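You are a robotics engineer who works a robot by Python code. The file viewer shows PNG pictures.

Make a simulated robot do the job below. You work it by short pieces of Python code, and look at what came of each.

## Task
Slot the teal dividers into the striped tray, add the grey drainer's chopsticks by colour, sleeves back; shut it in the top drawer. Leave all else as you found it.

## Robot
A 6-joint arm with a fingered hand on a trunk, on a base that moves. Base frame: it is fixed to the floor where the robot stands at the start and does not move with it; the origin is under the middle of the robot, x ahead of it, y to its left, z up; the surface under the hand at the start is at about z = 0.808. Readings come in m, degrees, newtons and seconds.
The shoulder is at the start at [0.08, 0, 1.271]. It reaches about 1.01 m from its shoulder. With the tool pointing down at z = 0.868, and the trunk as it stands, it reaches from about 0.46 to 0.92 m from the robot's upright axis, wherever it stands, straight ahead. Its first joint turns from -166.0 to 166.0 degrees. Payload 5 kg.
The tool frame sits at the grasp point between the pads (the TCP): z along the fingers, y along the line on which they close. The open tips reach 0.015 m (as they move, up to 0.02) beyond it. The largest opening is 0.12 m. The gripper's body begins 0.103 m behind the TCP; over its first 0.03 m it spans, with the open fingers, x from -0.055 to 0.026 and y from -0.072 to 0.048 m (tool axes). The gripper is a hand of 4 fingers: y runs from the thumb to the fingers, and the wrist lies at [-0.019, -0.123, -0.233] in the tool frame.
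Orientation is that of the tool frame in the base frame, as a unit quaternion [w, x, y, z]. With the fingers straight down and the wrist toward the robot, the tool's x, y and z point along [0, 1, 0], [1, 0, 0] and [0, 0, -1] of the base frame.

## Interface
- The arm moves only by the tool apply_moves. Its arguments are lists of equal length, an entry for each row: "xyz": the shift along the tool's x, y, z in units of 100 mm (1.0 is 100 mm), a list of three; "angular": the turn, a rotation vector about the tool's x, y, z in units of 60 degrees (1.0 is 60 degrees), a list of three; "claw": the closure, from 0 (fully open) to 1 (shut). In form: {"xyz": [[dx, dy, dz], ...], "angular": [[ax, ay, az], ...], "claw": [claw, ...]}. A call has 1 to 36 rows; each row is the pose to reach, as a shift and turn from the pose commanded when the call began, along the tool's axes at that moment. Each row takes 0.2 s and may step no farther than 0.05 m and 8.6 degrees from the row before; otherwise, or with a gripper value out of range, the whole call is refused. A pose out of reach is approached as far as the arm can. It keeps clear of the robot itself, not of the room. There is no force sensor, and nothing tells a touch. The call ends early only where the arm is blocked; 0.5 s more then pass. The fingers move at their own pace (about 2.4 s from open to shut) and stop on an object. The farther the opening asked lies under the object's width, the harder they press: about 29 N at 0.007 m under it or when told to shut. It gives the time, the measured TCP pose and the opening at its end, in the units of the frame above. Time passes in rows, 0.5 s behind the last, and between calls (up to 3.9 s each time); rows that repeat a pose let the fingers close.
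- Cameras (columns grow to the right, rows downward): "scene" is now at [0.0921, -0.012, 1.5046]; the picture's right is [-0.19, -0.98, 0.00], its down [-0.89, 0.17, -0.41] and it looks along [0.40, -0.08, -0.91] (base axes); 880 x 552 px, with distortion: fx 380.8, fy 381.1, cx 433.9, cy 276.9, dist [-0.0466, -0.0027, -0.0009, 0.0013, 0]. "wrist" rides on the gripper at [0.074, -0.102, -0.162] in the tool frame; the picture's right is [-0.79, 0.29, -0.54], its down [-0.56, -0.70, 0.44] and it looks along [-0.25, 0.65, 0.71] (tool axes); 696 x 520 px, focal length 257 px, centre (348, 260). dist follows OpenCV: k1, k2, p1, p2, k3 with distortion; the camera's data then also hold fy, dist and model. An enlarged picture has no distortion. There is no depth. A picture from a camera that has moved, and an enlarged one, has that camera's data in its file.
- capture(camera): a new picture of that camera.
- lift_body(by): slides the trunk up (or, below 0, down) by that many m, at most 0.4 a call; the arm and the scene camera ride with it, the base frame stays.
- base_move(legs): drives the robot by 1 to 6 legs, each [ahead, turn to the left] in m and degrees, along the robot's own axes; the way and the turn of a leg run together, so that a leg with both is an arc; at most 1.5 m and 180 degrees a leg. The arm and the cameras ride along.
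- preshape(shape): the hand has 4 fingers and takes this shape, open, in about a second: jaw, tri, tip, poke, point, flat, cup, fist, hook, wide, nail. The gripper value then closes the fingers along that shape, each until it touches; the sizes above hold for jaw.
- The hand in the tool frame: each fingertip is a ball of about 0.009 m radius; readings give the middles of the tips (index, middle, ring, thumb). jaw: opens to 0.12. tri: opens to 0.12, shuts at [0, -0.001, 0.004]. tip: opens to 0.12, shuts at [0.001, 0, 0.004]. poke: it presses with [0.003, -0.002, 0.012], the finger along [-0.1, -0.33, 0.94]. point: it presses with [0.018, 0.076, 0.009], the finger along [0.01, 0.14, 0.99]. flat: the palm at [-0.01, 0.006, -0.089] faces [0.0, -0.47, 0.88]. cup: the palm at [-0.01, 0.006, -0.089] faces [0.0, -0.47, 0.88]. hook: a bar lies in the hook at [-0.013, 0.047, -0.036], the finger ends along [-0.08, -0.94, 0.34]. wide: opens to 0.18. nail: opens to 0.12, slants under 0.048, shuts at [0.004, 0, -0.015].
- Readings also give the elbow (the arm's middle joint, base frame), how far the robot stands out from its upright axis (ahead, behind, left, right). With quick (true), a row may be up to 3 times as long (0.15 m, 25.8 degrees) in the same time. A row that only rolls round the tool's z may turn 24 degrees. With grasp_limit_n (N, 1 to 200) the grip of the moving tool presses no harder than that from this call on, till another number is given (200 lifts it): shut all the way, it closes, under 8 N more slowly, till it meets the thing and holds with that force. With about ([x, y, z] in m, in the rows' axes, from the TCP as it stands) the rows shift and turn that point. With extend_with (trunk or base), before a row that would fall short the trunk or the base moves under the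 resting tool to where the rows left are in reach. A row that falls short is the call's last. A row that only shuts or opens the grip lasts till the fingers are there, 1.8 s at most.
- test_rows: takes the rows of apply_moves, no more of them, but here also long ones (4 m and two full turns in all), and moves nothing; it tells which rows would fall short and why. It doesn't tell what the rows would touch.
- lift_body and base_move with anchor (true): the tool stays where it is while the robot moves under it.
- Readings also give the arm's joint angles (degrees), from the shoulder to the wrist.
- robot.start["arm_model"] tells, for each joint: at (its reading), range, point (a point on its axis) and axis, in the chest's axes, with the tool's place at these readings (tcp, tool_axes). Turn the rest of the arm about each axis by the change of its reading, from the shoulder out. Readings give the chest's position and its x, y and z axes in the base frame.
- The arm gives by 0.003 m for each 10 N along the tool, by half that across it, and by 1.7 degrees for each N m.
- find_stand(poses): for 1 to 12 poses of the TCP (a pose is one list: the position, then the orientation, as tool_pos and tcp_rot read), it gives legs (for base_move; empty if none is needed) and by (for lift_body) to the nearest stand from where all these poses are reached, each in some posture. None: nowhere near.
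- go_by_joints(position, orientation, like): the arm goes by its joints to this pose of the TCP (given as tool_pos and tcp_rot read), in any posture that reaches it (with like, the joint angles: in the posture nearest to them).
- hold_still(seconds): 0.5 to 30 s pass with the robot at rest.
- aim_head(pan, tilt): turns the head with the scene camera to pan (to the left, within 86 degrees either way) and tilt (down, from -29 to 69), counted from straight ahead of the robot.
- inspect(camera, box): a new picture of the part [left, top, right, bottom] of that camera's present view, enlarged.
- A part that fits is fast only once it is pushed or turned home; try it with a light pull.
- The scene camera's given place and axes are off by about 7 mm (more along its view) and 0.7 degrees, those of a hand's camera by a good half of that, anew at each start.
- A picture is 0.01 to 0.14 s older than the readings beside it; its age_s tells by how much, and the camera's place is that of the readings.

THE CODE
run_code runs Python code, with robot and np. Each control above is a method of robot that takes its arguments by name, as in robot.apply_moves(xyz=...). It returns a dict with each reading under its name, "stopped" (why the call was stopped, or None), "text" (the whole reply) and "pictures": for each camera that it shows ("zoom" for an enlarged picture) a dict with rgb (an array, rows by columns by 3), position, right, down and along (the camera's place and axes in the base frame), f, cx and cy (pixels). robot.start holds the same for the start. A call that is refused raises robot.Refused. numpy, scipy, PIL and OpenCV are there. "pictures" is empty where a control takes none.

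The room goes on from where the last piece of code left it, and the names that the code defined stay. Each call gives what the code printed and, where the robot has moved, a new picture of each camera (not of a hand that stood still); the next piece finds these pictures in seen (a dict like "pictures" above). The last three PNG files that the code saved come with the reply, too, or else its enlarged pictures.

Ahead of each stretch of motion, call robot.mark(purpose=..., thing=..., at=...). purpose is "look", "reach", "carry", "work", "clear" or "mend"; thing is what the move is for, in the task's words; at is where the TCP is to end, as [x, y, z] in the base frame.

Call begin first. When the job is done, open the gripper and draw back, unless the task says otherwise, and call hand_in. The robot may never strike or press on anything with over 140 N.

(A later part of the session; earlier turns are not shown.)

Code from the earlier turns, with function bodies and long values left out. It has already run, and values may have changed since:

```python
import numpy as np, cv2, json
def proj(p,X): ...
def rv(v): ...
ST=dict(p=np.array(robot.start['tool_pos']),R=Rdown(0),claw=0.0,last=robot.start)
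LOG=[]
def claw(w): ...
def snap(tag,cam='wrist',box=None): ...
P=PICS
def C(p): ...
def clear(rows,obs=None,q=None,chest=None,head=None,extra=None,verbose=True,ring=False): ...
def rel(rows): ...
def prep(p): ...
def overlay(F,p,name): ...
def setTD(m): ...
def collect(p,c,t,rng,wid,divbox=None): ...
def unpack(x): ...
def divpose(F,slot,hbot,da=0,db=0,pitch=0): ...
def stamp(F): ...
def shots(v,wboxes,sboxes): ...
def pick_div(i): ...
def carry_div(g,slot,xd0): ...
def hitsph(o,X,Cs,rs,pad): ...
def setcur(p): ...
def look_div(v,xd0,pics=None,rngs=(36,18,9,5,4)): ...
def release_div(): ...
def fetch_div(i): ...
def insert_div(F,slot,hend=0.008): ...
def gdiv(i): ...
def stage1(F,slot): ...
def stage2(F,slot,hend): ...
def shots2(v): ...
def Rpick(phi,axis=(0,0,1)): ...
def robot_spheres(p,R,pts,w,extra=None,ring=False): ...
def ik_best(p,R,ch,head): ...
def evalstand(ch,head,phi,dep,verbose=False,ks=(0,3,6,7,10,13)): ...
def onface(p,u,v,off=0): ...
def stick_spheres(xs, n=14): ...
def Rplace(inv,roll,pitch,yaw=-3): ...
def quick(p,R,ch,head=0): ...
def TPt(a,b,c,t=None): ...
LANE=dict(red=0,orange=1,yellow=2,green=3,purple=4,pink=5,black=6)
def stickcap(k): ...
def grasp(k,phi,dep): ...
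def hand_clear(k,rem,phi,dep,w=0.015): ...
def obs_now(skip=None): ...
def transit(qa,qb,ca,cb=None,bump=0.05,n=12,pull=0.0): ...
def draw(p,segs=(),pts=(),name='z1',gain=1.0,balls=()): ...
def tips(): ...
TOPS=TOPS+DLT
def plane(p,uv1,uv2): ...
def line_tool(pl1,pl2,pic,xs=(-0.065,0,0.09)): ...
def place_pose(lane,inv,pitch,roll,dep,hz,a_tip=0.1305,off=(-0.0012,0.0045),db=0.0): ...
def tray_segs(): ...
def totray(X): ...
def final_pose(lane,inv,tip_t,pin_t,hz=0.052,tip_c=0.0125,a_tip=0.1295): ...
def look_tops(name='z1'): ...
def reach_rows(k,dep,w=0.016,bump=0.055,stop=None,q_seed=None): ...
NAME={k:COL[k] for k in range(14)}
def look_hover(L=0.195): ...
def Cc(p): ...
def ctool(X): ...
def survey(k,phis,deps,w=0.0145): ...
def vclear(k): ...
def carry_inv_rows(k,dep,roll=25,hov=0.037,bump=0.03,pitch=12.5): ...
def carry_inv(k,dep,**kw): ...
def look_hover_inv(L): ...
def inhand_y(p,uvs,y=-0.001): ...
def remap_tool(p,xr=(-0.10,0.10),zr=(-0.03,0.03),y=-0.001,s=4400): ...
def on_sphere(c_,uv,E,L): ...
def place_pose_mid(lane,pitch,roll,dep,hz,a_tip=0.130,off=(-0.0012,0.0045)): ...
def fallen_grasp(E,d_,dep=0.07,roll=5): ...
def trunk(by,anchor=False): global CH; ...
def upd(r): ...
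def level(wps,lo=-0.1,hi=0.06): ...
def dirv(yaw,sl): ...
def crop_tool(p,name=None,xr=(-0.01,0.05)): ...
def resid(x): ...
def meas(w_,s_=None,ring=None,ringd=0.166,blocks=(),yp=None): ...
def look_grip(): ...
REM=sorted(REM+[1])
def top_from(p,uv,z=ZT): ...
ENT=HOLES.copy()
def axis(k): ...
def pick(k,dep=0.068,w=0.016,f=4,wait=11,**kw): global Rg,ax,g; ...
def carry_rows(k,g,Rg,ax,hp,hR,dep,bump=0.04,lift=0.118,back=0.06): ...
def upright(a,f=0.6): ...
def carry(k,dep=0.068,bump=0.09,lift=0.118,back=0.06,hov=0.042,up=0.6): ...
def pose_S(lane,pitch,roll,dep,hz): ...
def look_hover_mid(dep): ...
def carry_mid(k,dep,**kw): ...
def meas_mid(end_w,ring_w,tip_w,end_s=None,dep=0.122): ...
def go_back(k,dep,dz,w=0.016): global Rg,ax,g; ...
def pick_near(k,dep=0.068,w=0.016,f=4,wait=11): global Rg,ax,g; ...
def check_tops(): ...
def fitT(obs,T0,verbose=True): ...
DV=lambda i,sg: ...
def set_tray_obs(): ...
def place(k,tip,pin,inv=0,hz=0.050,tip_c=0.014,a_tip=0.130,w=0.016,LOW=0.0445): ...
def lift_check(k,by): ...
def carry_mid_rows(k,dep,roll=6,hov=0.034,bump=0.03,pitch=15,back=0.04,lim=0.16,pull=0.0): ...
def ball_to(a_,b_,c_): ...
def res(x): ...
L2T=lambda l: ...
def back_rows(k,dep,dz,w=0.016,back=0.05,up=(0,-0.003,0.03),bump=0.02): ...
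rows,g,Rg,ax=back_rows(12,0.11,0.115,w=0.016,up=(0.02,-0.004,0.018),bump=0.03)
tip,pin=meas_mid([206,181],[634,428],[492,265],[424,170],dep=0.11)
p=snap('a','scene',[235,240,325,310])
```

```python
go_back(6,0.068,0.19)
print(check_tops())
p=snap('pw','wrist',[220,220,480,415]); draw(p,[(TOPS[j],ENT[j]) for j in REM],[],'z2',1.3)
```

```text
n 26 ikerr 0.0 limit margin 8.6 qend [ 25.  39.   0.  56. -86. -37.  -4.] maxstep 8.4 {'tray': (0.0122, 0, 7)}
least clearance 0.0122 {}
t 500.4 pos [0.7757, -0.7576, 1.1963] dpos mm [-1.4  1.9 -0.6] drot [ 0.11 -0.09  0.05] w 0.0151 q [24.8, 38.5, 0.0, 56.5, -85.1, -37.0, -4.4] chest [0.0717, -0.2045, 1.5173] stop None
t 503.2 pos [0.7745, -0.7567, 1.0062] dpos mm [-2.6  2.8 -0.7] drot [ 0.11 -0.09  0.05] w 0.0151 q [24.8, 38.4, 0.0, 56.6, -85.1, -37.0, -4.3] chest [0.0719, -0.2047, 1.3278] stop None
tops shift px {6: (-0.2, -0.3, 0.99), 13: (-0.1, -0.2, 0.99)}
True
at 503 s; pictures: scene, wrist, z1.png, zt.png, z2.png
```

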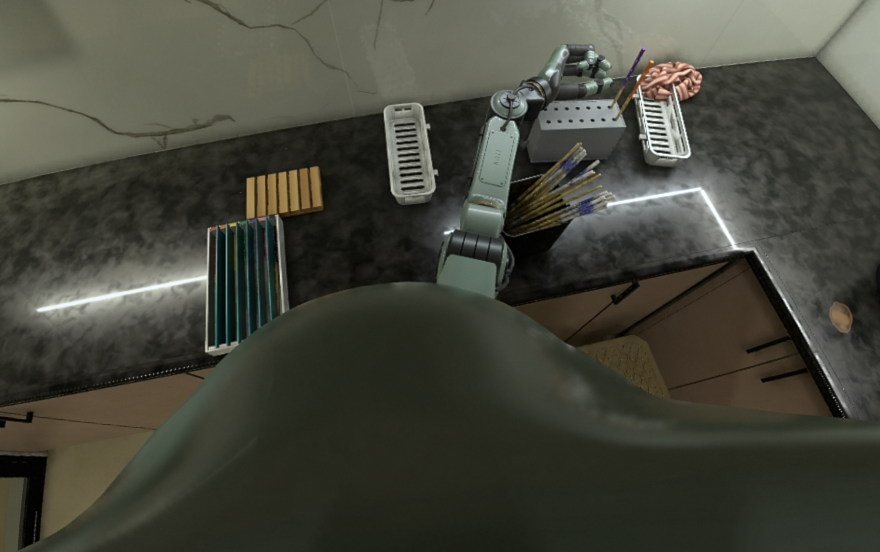

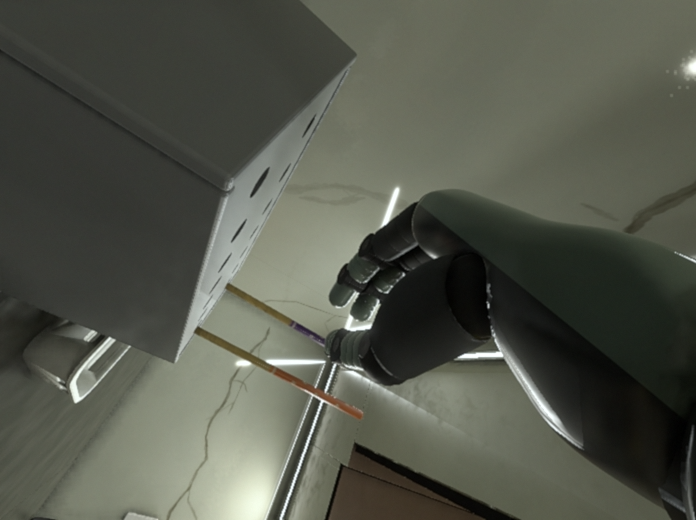

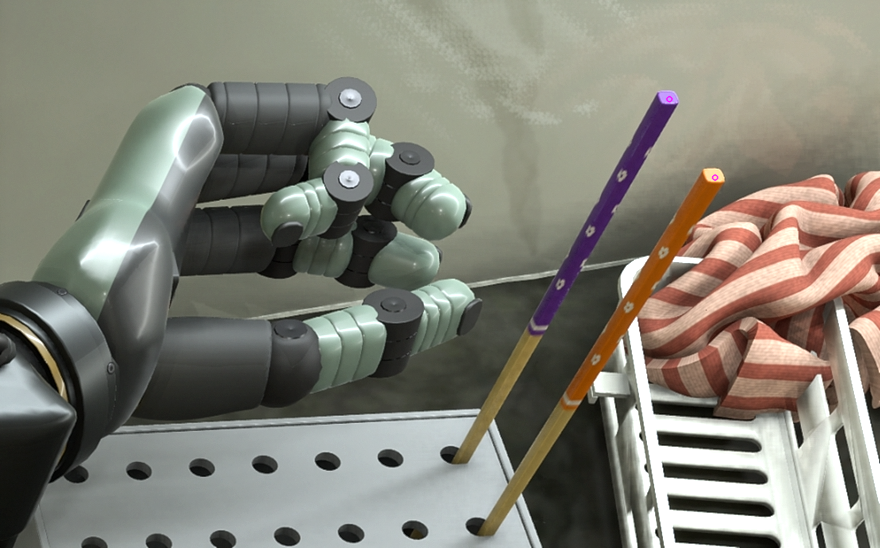

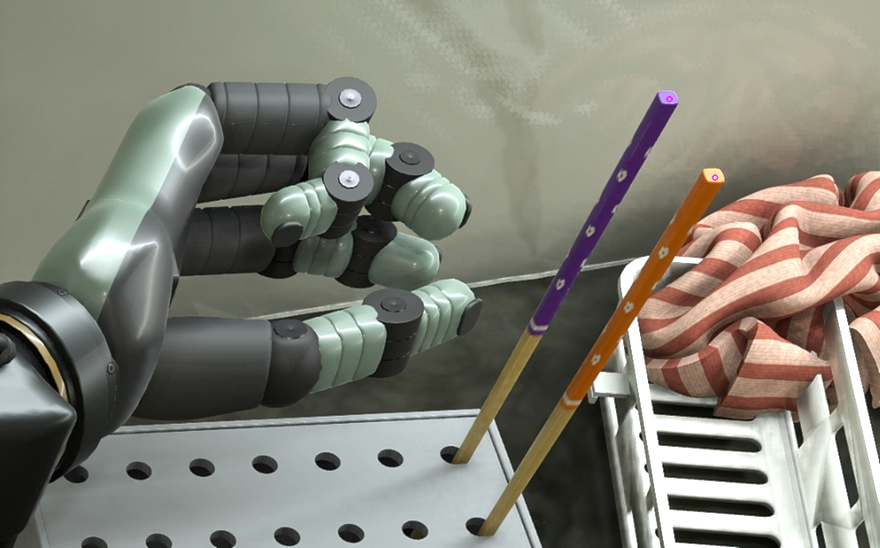

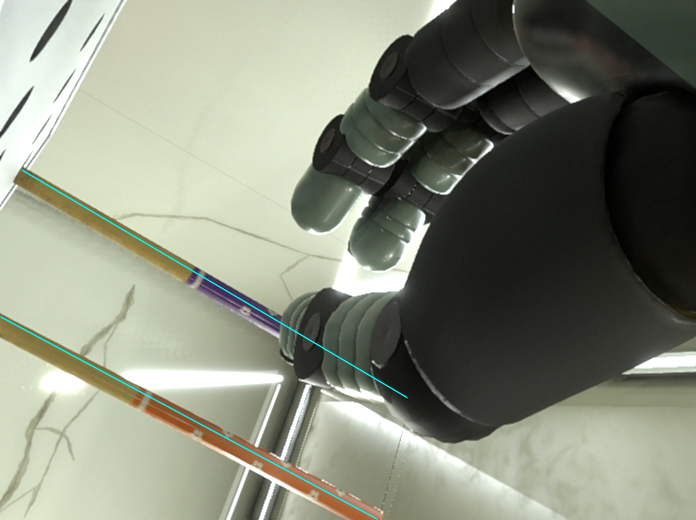

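```python
pick_near(6)
```

```text
n 5 ikerr 0.0 limit margin 47.4 qend [ 29.  42.   0.  49. -89. -32.   1.] maxstep 2.2 {'holder': (0.0427, 0, 'arm7'), 'drainer': (0.0172, 3, 34), 'hs0': (0.0437, 4, 'arm9'), 'st13': (0.0069, 4, 19)}
t 504.7 pos [0.7639, -0.8075, 1.0057] dpos mm [-2.8  0.9 -0.8] drot [ 0.18 -0.04 -0.12] w 0.0151 q [29.2, 41.7, 0.0, 50.3, -88.8, -32.5, 0.4] chest [0.0722, -0.2049, 1.3277] stop None
t 507.6 pos [0.7641, -0.8073, 1.0058] dpos mm [-2.6  1.1 -0.7] drot [ 0.17 -0.15 -0.  ] w 0.0 q [29.2, 41.7, 0.0, 50.3, -88.9, -32.5, 0.5] chest [0.0722, -0.2048, 1.3277] stop None
[[0.0119, 0.0089, 0.0066], [-0.0111, 0.0086, 0.0044], [-0.0332, -0.0069, -0.0736], [0.0004, -0.012, 0.0045]]
at 508 s; pictures: scene, wrist, z1.png, z2.png
```

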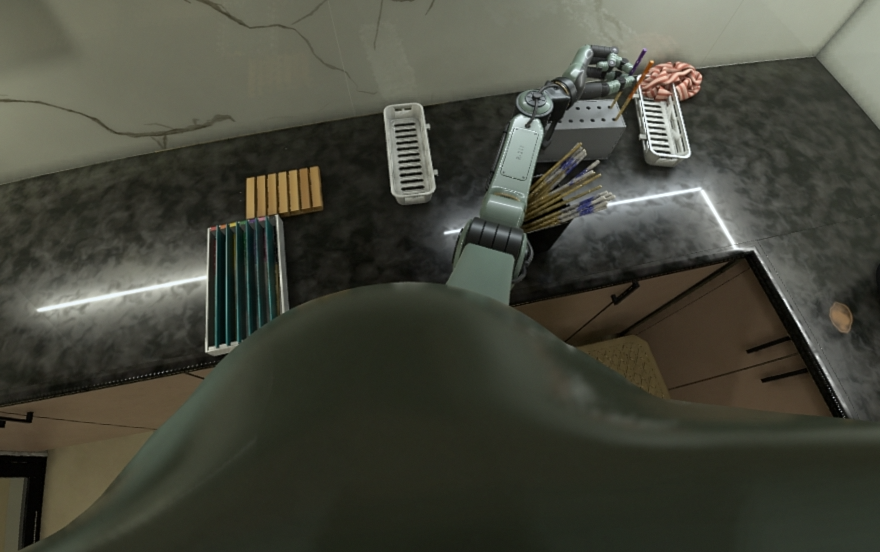

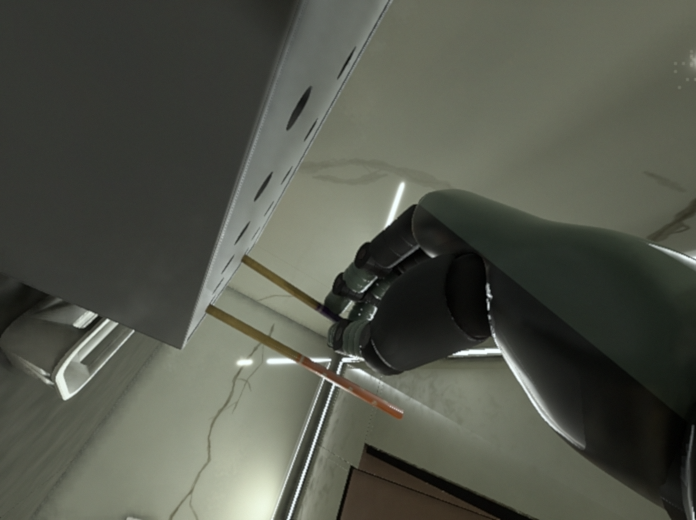

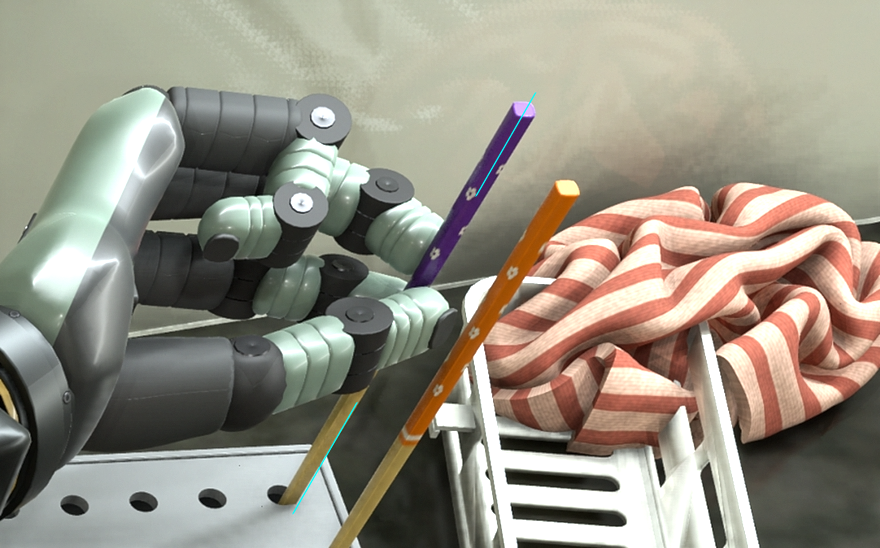

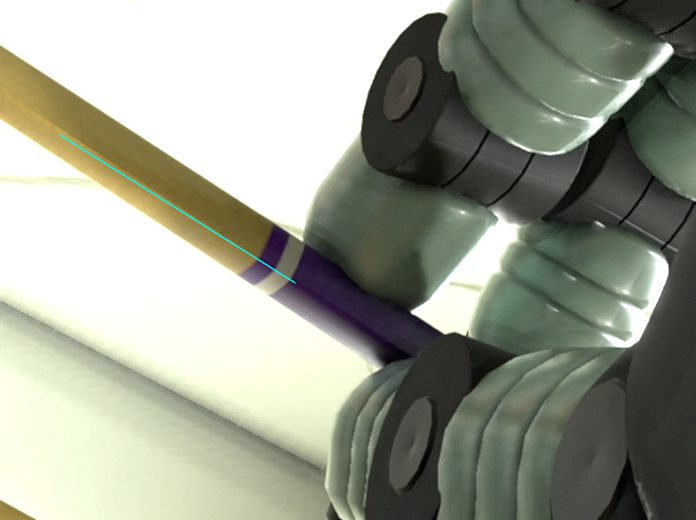

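```python
k=6;dep=0.068
a2=upright(axis(k),0.6)
hp,hR=place_pose(LANE[NAME[k]],0,10.5,0,dep,0.052+0.042,off=(-0.0015,0.0045)); hR=rv([0,0,np.radians(-1.0)])@hR
rows=carry_rows(k,g,Rg,a2,hp,hR,dep,bump=0.09,lift=0.121,back=0.06)
print(len(rows)); print(robot.test_rows(**rel(rows))['text'].split('\n')[0])
if robot.test_rows(**rel(rows))['text'].startswith('every row is in reach'):
    carry(6,up=0.6,lift=0.121)
```

```text
32
every row is in reach
n 26 ikerr 0.0 limit margin 11.5 qend [ -21.   22.    0.  106.   32. -102.  -59.] maxstep 6.2 {'tray': (0.0151, 25, 49), 'drainer': (0.0075, 3, 49), 'st13': (0.0469, 0, 49)}
t 514.5 pos [0.6362, 0.0621, 0.9074] dpos mm [-1.4  1.1  0.1] drot [ 0.03  0.29 -0.17] w 0.0 q [-21.5, 21.6, 0.0, 105.9, 31.5, -101.7, -58.8] chest [0.0723, -0.2047, 1.3277] stop None
[[0.0119, 0.0086, 0.006], [-0.0112, 0.0092, 0.0042], [-0.0327, -0.0066, -0.0735], [0.0004, -0.012, 0.0045]]
pred [[349. 240.]] [[407. 435.]] [[266. 246.]]
at 514 s; pictures: scene, wrist, z1.png, z2.png, z3.png
```

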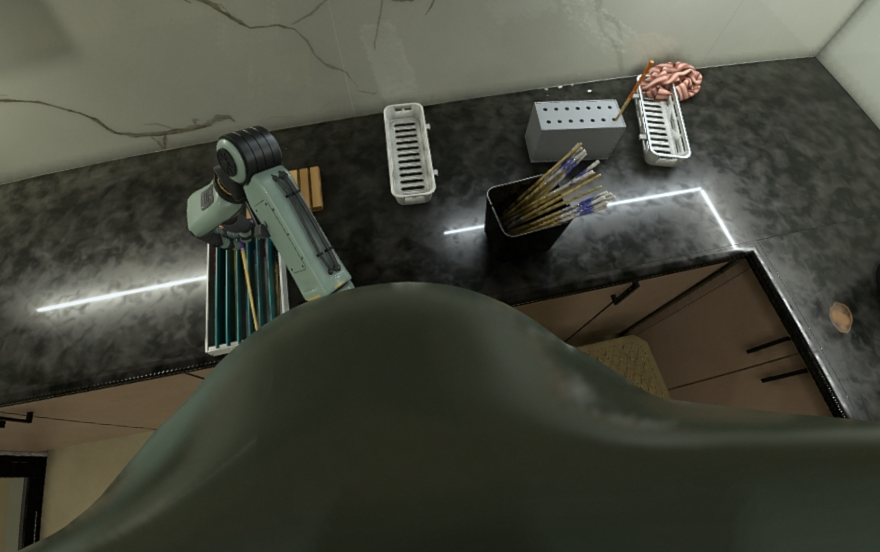

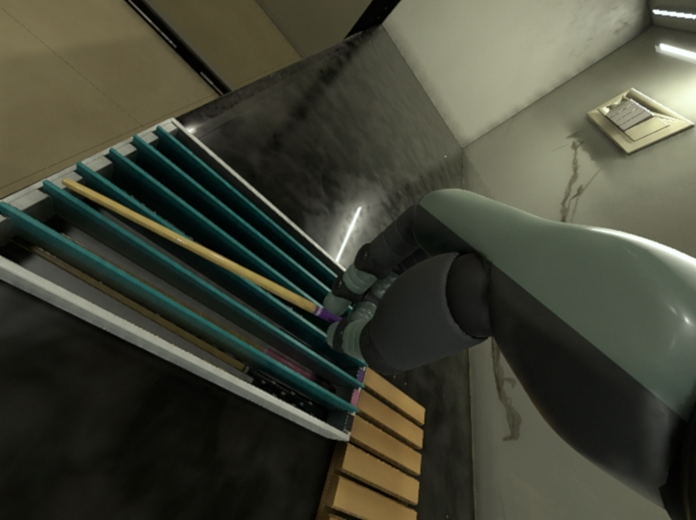

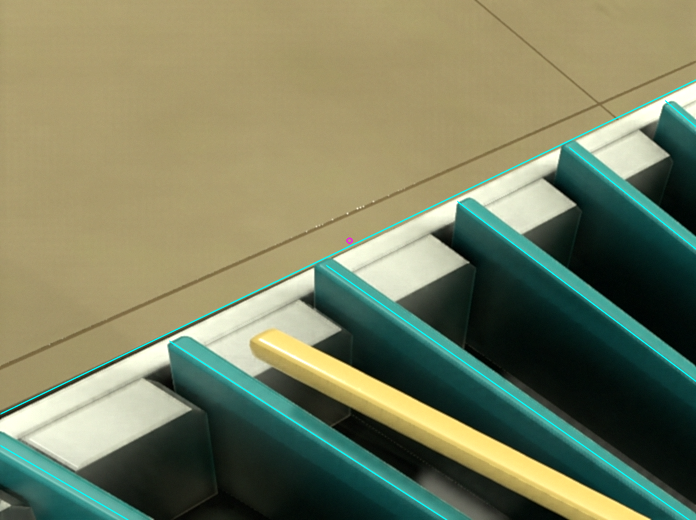

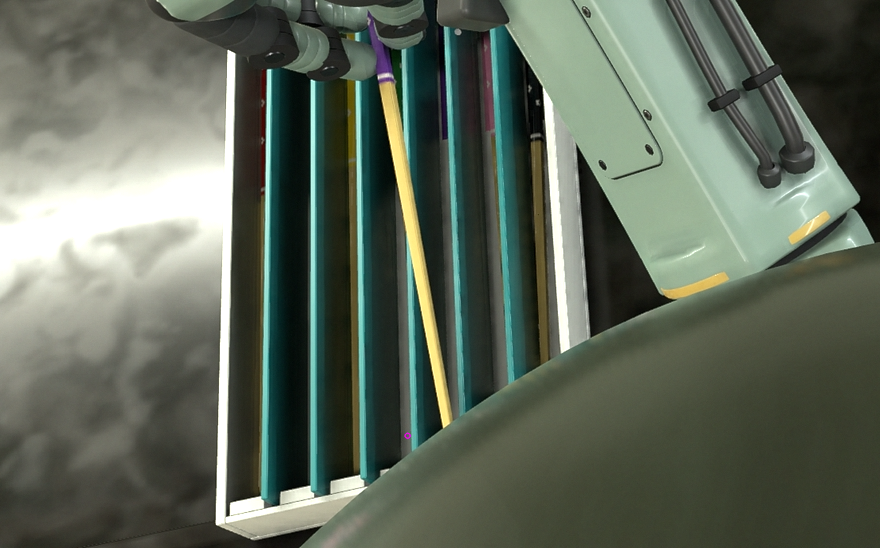

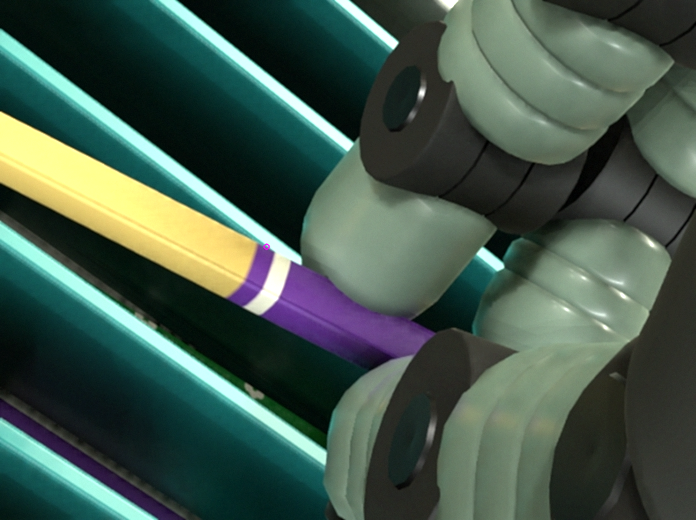

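```python
tip,pin=meas([256,343],None,[270,283],blocks=[(218,493),(352,417)])
# check with the scene line
cs=C(P['hs'])
for s in (0.2,0.6,0.95,1.0):
    X=ST['p']+ST['R']@(pin+(tip-pin)*s); print(s,proj(cs,X).round(0))
draw(P['hs'],[(ST['p']+ST['R']@pin,ST['p']+ST['R']@tip)],[],'z1',1.5)
print(ST['last']['fingertips'])
```

```text
wrist tip tray [-126.9  -35.1   54.2] tool [189.  -17.9   9.9] ring [23.3 -3.6  6.5] pin [ 0.  -1.5  6. ]
block floor corner [-132.8  -36.2    3.9]
block floor corner [-132.5  -14.5    3.9]
0.2 [[393. 102.]]
0.6 [[423. 257.]]
0.95 [[451. 398.]]
1.0 [[455. 419.]]
[[0.0119, 0.0086, 0.006], [-0.0112, 0.0092, 0.0042], [-0.0327, -0.0066, -0.0735], [0.0004, -0.012, 0.0045]]
at 514 s; pictures: z1.png
```

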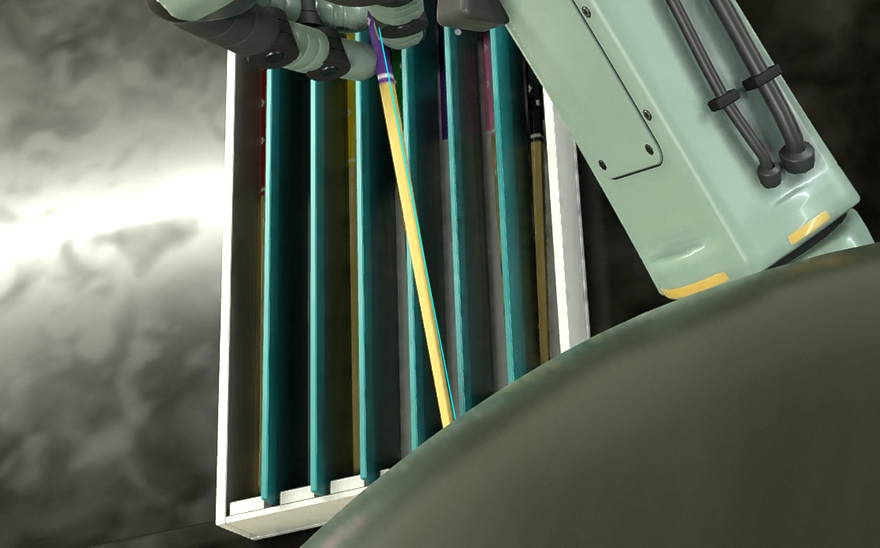

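```python
r=place(6,tip+[0,0.001,0],pin,a_tip=0.1275)
print(check_tops())
p=snap('a','scene',[195,205,305,365]);draw(p,[],[],'z1',2.0)
```

```text
hz 0.0549 [ 0.8 -0.8 -3.6] [(-127, -31, 53), (-127, -26, 48), (-127, -22, 38), (-127, -22, 26), (-127, -22, 17), (-127, -22, 14)]
n 8 ikerr 0.0 limit margin 13.7 qend [-22.  18.   0. 105.  30. -95. -59.] maxstep 1.8 {'counter': (0.0433, 5, 0), 'tray': (0.0048, 5, 0)}
t 517.4 pos [0.6349, 0.0629, 0.8687] dpos mm [-1.9  1.9 -1. ] drot [0.1  0.01 0.26] w 0.0156 q [-21.8, 17.6, 0.0, 104.7, 29.8, -94.5, -59.4] chest [0.0722, -0.2046, 1.3277] stop None
tops shift px {13: (-0.0, 1.0, 0.98)}
True
at 517 s; pictures: scene, wrist, z3.png, zt.png, z1.png
```

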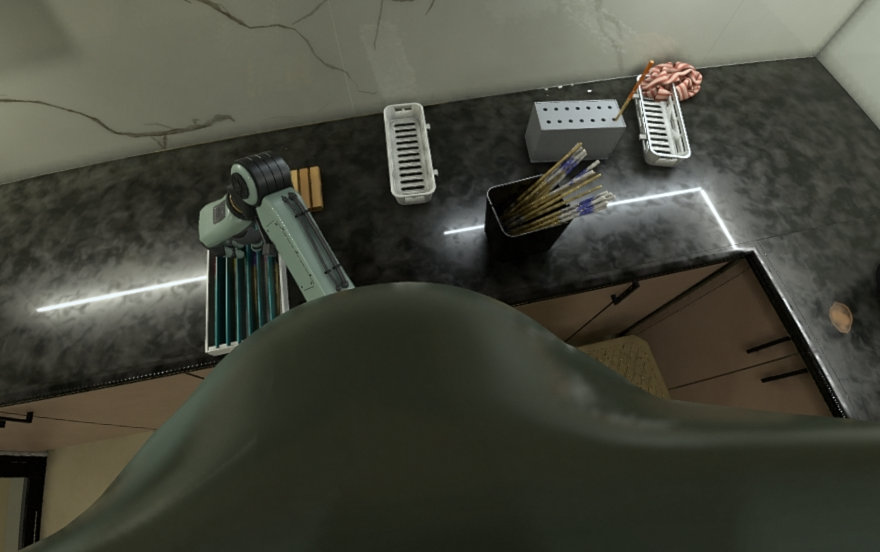

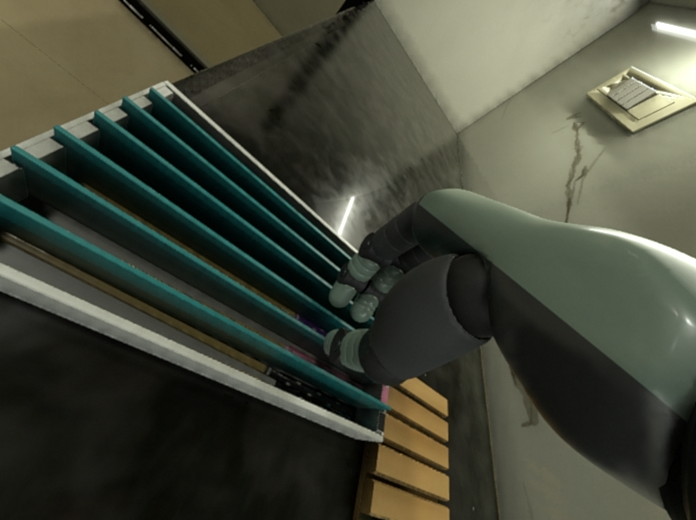

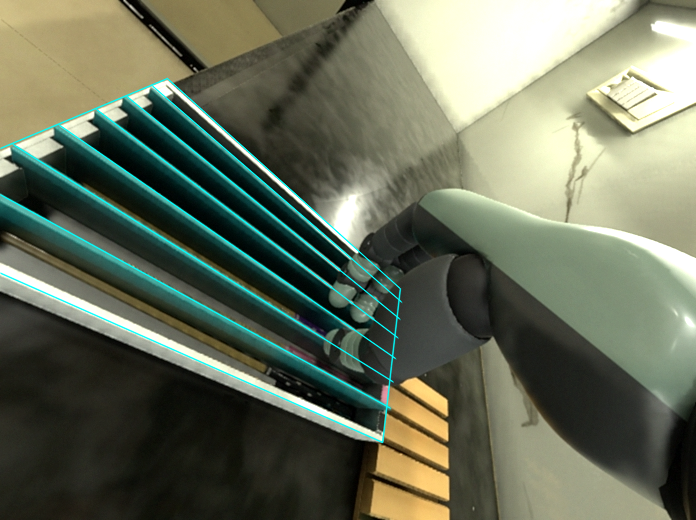

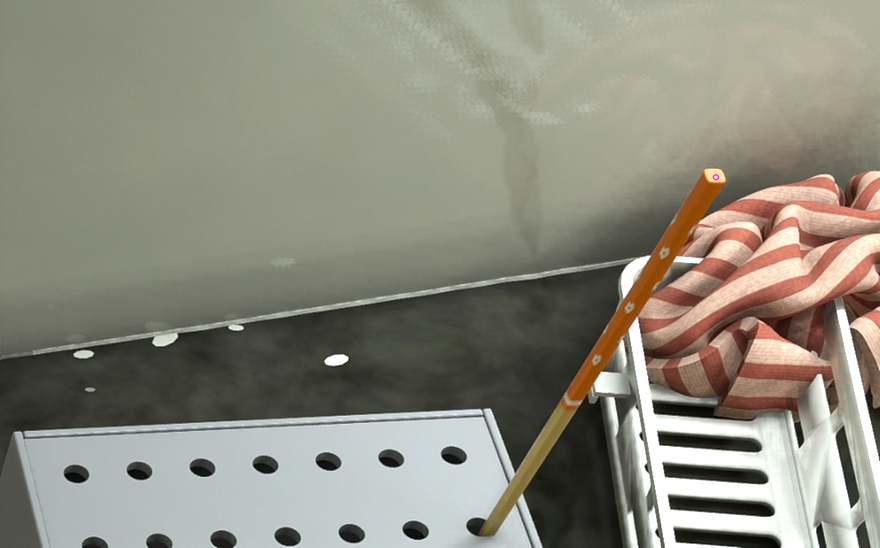

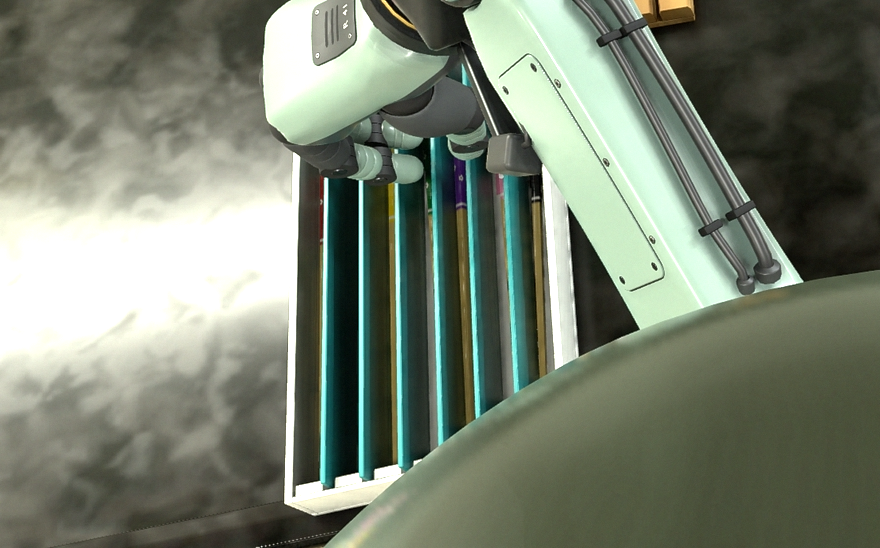

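```python
survey(13,(-102,),(0.068,),0.016)
rows,_,_,_=reach_rows(13,0.068,w=0.016); print(len(rows)); t_=robot.test_rows(**rel(rows[:36]))['text']; print(t_.split('\n')[0])
if t_.startswith('every row is in reach'): pick(13)
```

```text
13 -102 0.068 hc 1 0.0 {}
27
every row is in reach
n 27 ikerr 0.0 limit margin 16.6 qend [ 31.  35.   0.  64. -76. -32. -13.] maxstep 8.1 {'tray': (0.0128, 0, 0), 'holder': (0.0257, 25, 34), 'hs0': (0.0235, 26, 32), 'hs1': (0.0374, 26, 33)}
t 523.7 pos [0.7274, -0.8012, 1.0044] dpos mm [ 0.4  1.5 -2.2] drot [-0.12  0.11 -0.04] w 0.0151 q [30.7, 34.7, 0.0, 63.6, -77.0, -31.9, -12.3] chest [0.0722, -0.2049, 1.3277] stop None
t 526.7 pos [0.7274, -0.8012, 1.0046] dpos mm [ 0.4  1.5 -2. ] drot [-0.12  0.11 -0.04] w 0.0021 q [30.7, 34.7, 0.0, 63.6, -76.9, -31.9, -12.4] chest [0.0722, -0.2049, 1.3277] stop None
[[0.013, 0.0099, 0.0054], [-0.012, 0.0105, 0.0056], [-0.0337, -0.0072, -0.0735], [0.0007, -0.011, 0.0026]]
at 527 s; pictures: scene, wrist, z1.png, z2.png
```

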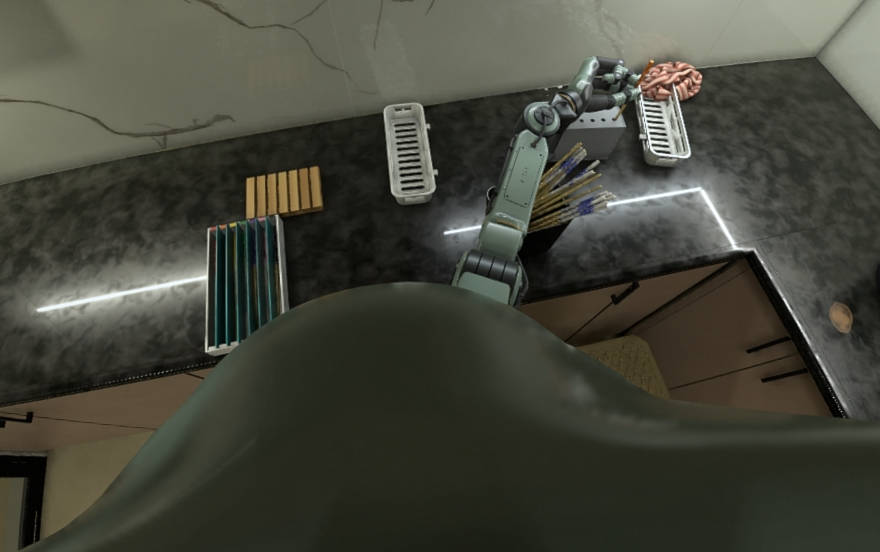

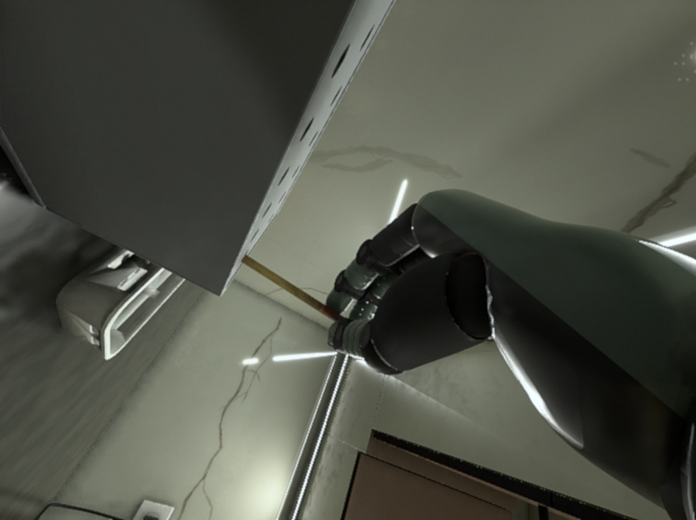

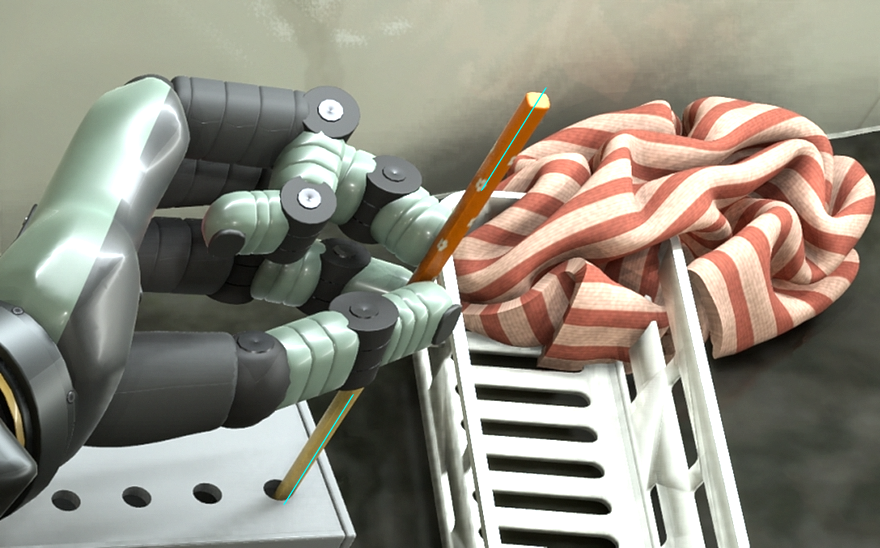

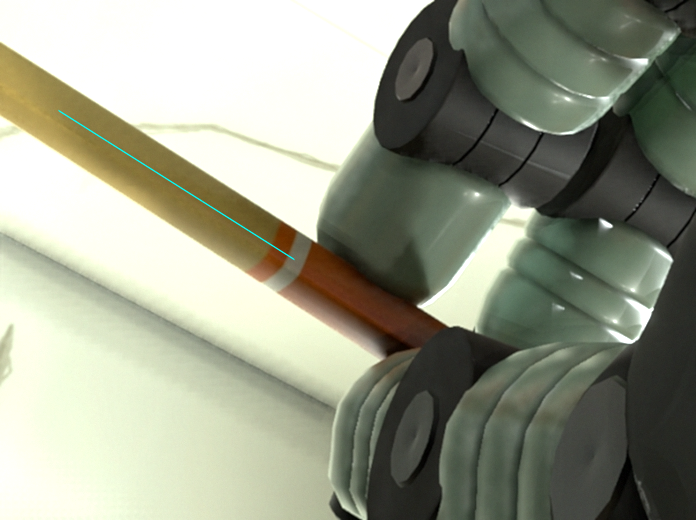

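```python
k=13;dep=0.068
a2=upright(axis(k),0.6)
hp,hR=place_pose(LANE[NAME[k]],0,10.5,0,dep,0.052+0.042,off=(-0.0015,0.0045)); hR=rv([0,0,np.radians(-1.0)])@hR
rows=carry_rows(k,g,Rg,a2,hp,hR,dep,bump=0.09,lift=0.123,back=0.06)
t_=robot.test_rows(**rel(rows))['text']; print(len(rows),t_.split('\n')[0])
if t_.startswith('every row is in reach'):
    carry(13,up=0.6,lift=0.123)
```

```text
34 every row is in reach
n 28 ikerr 0.0 limit margin 15.7 qend [-28.  25.   0. 101.  28. -97. -55.] maxstep 4.8 {'tray': (0.0151, 27, 49), 'drainer': (0.0148, 3, 49), 'hs0': (0.0454, 0, 34)}
t 534.6 pos [0.6369, 0.1273, 0.9063] dpos mm [-2.5  0.6 -1. ] drot [-0.35  0.07  0.15] w 0.0015 q [-28.7, 24.9, 0.0, 100.5, 27.7, -97.1, -55.1] chest [0.0722, -0.2045, 1.3277] stop None
[[0.0116, 0.0095, 0.0046], [-0.0111, 0.0096, 0.0049], [-0.0331, -0.0067, -0.0742], [0.0005, -0.0113, 0.0038]]
pred [[334. 242.]] [[409. 437.]] [[241. 242.]]
at 535 s; pictures: scene, wrist, z1.png, z2.png, z3.png
```

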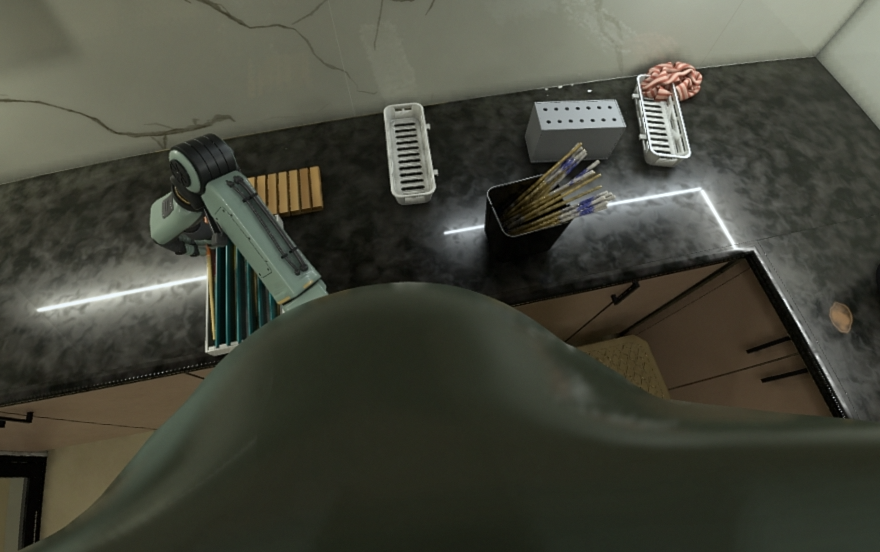

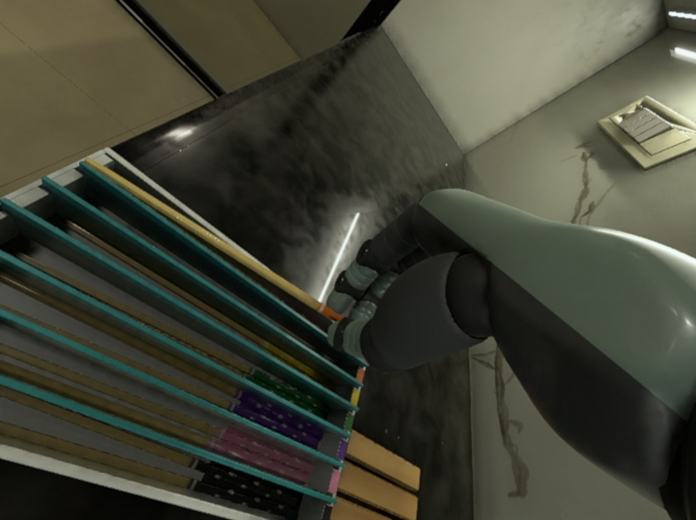

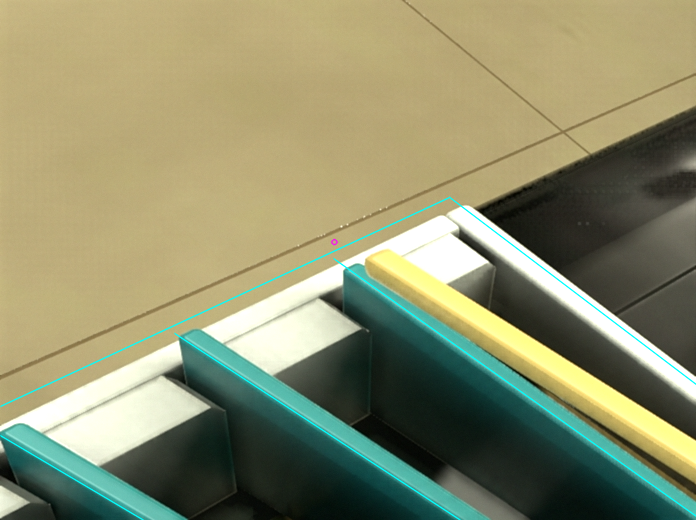

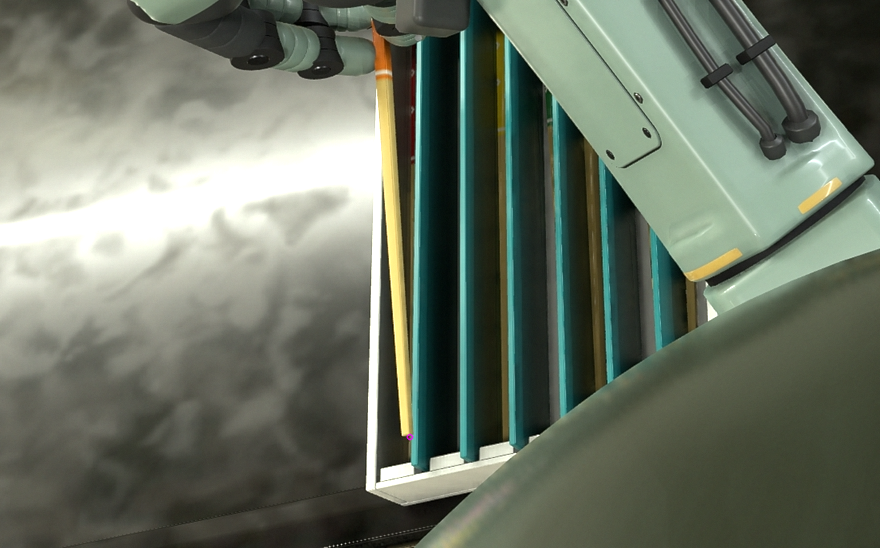

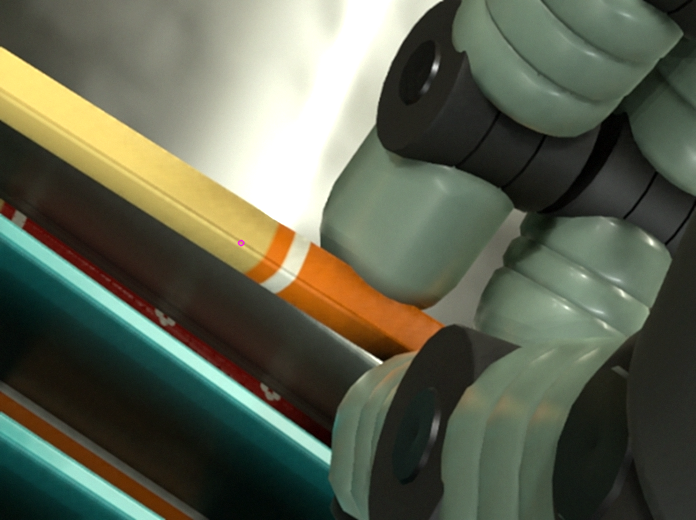

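```python
tip,pin=meas([372,262],[406,434],[288,262],blocks=[(236,491),(369,415)])
```

```text
tri tip tray [-129.4   51.7   52.6] tool [192.1   3.1  11. ] res 0.0
wrist tip tray [-125.3   46.8   61.7] tool [186.4  -1.7   2.8] ring [20.7 -1.   3.1] pin [ 0.  -0.9  3.2]
block floor corner [-131.6   32.9    3.9]
block floor corner [-131.5   54.8    3.9]
at 535 s; pictures: none, as the robot has not moved
```

```python
r=place(13,np.array([0.187,-0.0014,0.0035]),pin,a_tip=0.126,tip_c=0.016)
p=snap('a','wrist',[150,300,400,500]);draw(p,[],[],'z1',2.4)
p=snap('a','wrist',[0,110,240,290]);draw(p,[],[],'z2',2.4)
```

```text
hz 0.0582 [-0.3 -2.4  0.8] [(-126, 46, 57), (-126, 45, 49), (-126, 44, 37), (-126, 44, 26), (-126, 44, 19), (-126, 44, 16)]
n 8 ikerr 0.0 limit margin 18.1 qend [-29.  21.   0.  99.  27. -92. -59.] maxstep 1.5 {'counter': (0.0433, 5, 0), 'tray': (0.0048, 5, 0)}
t 537.4 pos [0.6356, 0.1273, 0.8706] dpos mm [-1.8  1.1  0.4] drot [-0.21  0.31  0.02] w 0.014 q [-29.2, 21.4, 0.0, 99.3, 26.6, -91.6, -58.9] chest [0.0722, -0.2046, 1.3277] stop None
at 538 s; pictures: scene, wrist, z3.png, z1.png, z2.png
```

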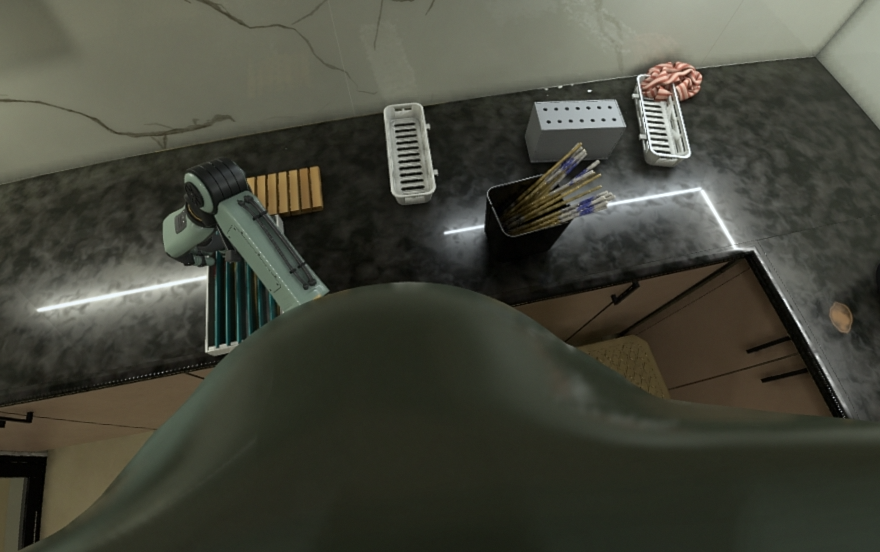

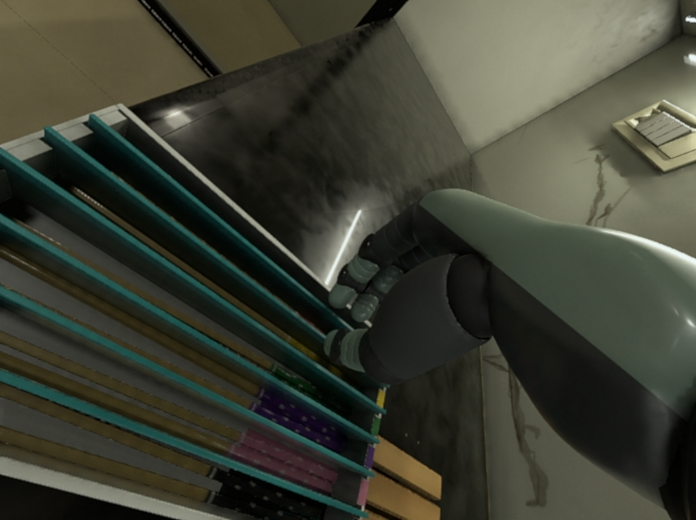

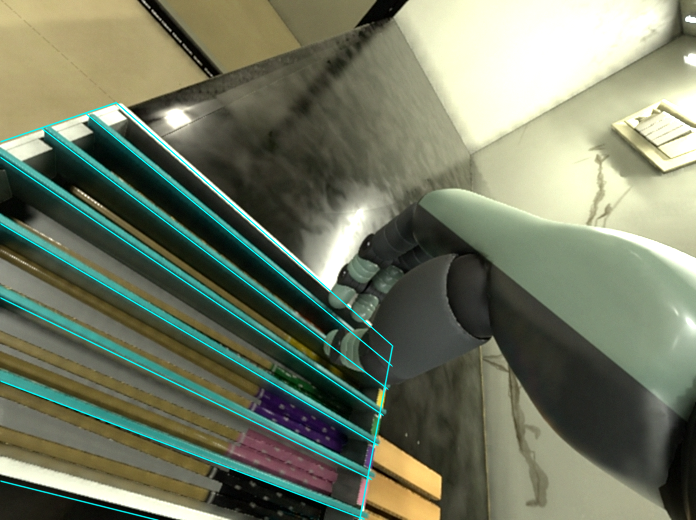

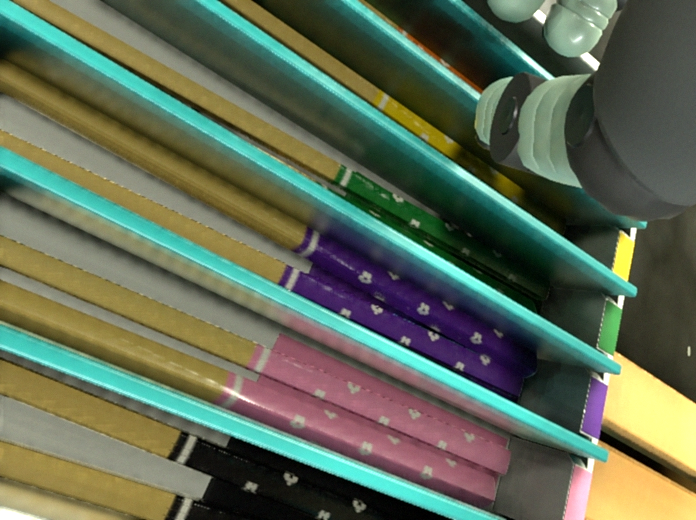

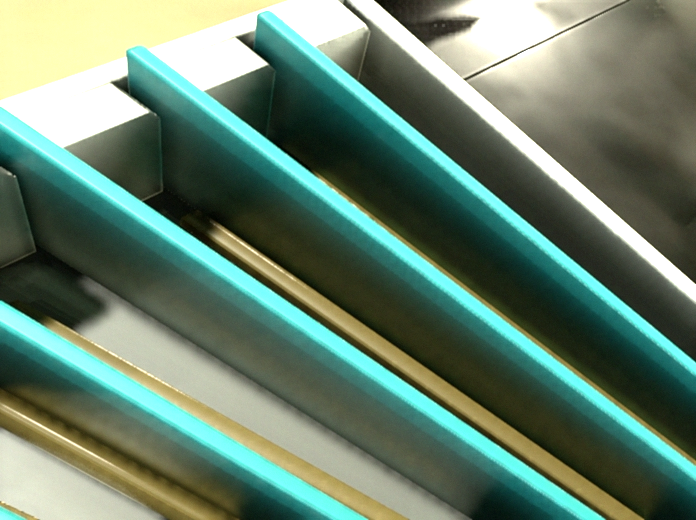

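```python
print(ST['last']['text'][:1500])
print([(k,p['cam'][0],np.round(p['position'],2).tolist(),np.round(p['along'],1).tolist()) for k,p in P.items() if p['rgb'].shape[1] in (880,696) and p['f']<500])
```

```text
time: 537.4
tool_pos: [0.6356, 0.1273, 0.8706]
tcp_rot: [0.11, 0.015, 0.994, -0.005]
gripper_width: 0.014
shape: tri
fingertips: [[0.0107, 0.0173, 0.0052], [-0.0107, 0.0173, 0.0053], [-0.0335, -0.0079, -0.0661], [0.0003, -0.0193, 0.004]]
joint angles: [-29.2, 21.4, 0.0, 99.3, 26.6, -91.6, -58.9]
elbow: [0.3183, -0.1271, 0.9637]
joints allow a turn about the tool's z of: [150.0, -50.0]
trunk travel left (down, up): [-0.606, 0.234]
robot x, y, heading: [0.0743, -0.2013, -3.2]
stands out: [0.585, 0.296, 0.43, 0.338]
chest position: [0.0722, -0.2046, 1.3277]
chest axes: [[0.9983, -0.0585, -0.0001], [0.0585, 0.9983, -0.0001], [0.0001, 0.0001, 1.0]]
head pan, tilt: [-11.1, 65.7]
[('w1', 'w', [0.61, 0.37, 1.0], [0.7, -0.3, -0.7]), ('w2', 'w', [0.71, -0.04, 1.06], [0.3, 0.6, -0.7]), ('s2', 's', [0.15, -0.01, 1.5], [0.4, -0.1, -0.9]), ('w7', 'w', [0.51, 0.07, 0.99], [0.3, 0.6, -0.7]), ('w8', 'w', [0.43, 0.08, 0.99], [0.3, 0.6, -0.7]), ('s9', 's', [-0.11, -0.01, 1.5], [0.4, -0.1, -0.9]), ('w9', 'w', [0.15, 0.08, 1.03], [0.5, 0.6, -0.6]), ('wA', 'w', [0.45, -0.04, 0.91], [-0.2, 0.7, -0.7]), ('wE', 'w', [0.64, 0.26, 1.04], [0.3, 0.7, -0.7]), ('wb0', 'w', [0.52, 0.07, 0.99], [0.3, 0.6, -0.7]), ('wc0', 'w', [0.53, 0.06, 0.98], [0.3, 0.6, -0.7]), ('wn0', 'w', [0.48, -0.03, 1.03], [0.5, 0.6, -0.6]), ('cur_s', 's', [0.16, -0.22, 1.56], [0.4, -0.1, -0.9]), ('cur_w', 'w', [0.48, -0.03, 1.03], [0.5, 0.6, -0.6]), ('k0w', 'w', [0.73, -0.44, 0.92], [0.5, -0.8, 0.3]), ('h0w', 'w', [0.53, 0.0, 1.05], [0.4, 0.6, -0.7]), ('r0w', 'w', [0.53, 0.0, 1.01], [0.4, 0.6, -0.6]), ('tmp', 's',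 [0.16, -0.22, 1.56], [0.4, -0.1, -0.9]), ('rw', 'w', [0.52, 0.03, 1.01], [0.4, 0.6, -0.6]), ('hi_s', 's', [0.16, -0.22, 1.79], [0.4, -0.1, -0.9]), ('fw3', 'w', [0.73, -0.39, 1.03], [0.7, -0.2, -0.7]), ('q2f', 'w', [0.74, -0.42, 1.02], [0.6, -0.1, -0.8]), ('q3f', 'w', [0.74, -0.42, 1.02], [0.6, -0.1, -0.8]), ('q4f', 'w', [0.74, -0.41, 1.06], [0.6, -0.1, -0.8]), ('rw2', 'w', [0.57, 0.24, 1.06], [0.0, -0.6, -0.8]), ('e4', 'w', [0.44, 0.26, 1.06], [0.1, -0.6, -0.8])]
at 538 s; pictures: none, as the robot has not moved
```

```python
draw(P['s9'],[],[],'z1',1.6); draw(P['e4'],[],[],'z2',2.2); draw(P['w9'],[],[],'z3',1.8)
print(P['e4']['chest'], [k for k,p in P.items() if abs(p['chest'][0]+0.2)<0.05] if all('chest' in p for p in P.values()) else [k for k,p in P.items() if p['position'][0]<0.2 and p['cam']=='wrist' or p['position'][0]<0])
print(LOG[0].get('text')[:700])
```

```text
[ 0.0727 -0.203   1.4965] ['s9', 's9a', 's9b', 'w9a', 'w9', 's9c', 'wAa', 'sAa', 'wA', 'wAb', 'wBa', 'sBa', 'wCa', 'sCa', 'wCb', 'wd0', 'sd0', 'wd1', 'sd1', 'wd2', 'we0', 'se0']
time: 5.8
tool_pos: [0.7911, 0.0585, 0.9007]
tcp_rot: [-0.002, 0.025, 1.0, -0.001]
gripper_width: 0.0172
shape: tri
fingertips: [[0.0111, 0.016, 0.0049], [-0.0109, 0.0151, 0.0038], [-0.0326, -0.0079, -0.066], [0.0002, -0.0164, 0.0038]]
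joint angles: [5.7, 50.4, 0.0, 61.5, 39.4, -109.2, -78.3]
elbow: [0.4761, -0.0331, 1.0383]
joints allow a turn about the tool's z of: [160.0, -30.0]
trunk travel left (down, up): [-0.55, 0.29]
robot x, y, heading: [0.0581, -0.0008, 0.0]
stands out: [0.792, 0.296, 0.338, 0.338]
chest position: [0.0596, -0.0002, 1.2699]
chest axes: [[1.0, 0.0, -0.0001], [0.0, 1.0, -0.0001], [0.0001, 0.0001, 1.0]]
head pan, tilt: [-11.1, 65.7]
at 538 s; pictures: z1.png, z2.png, z3.png
```

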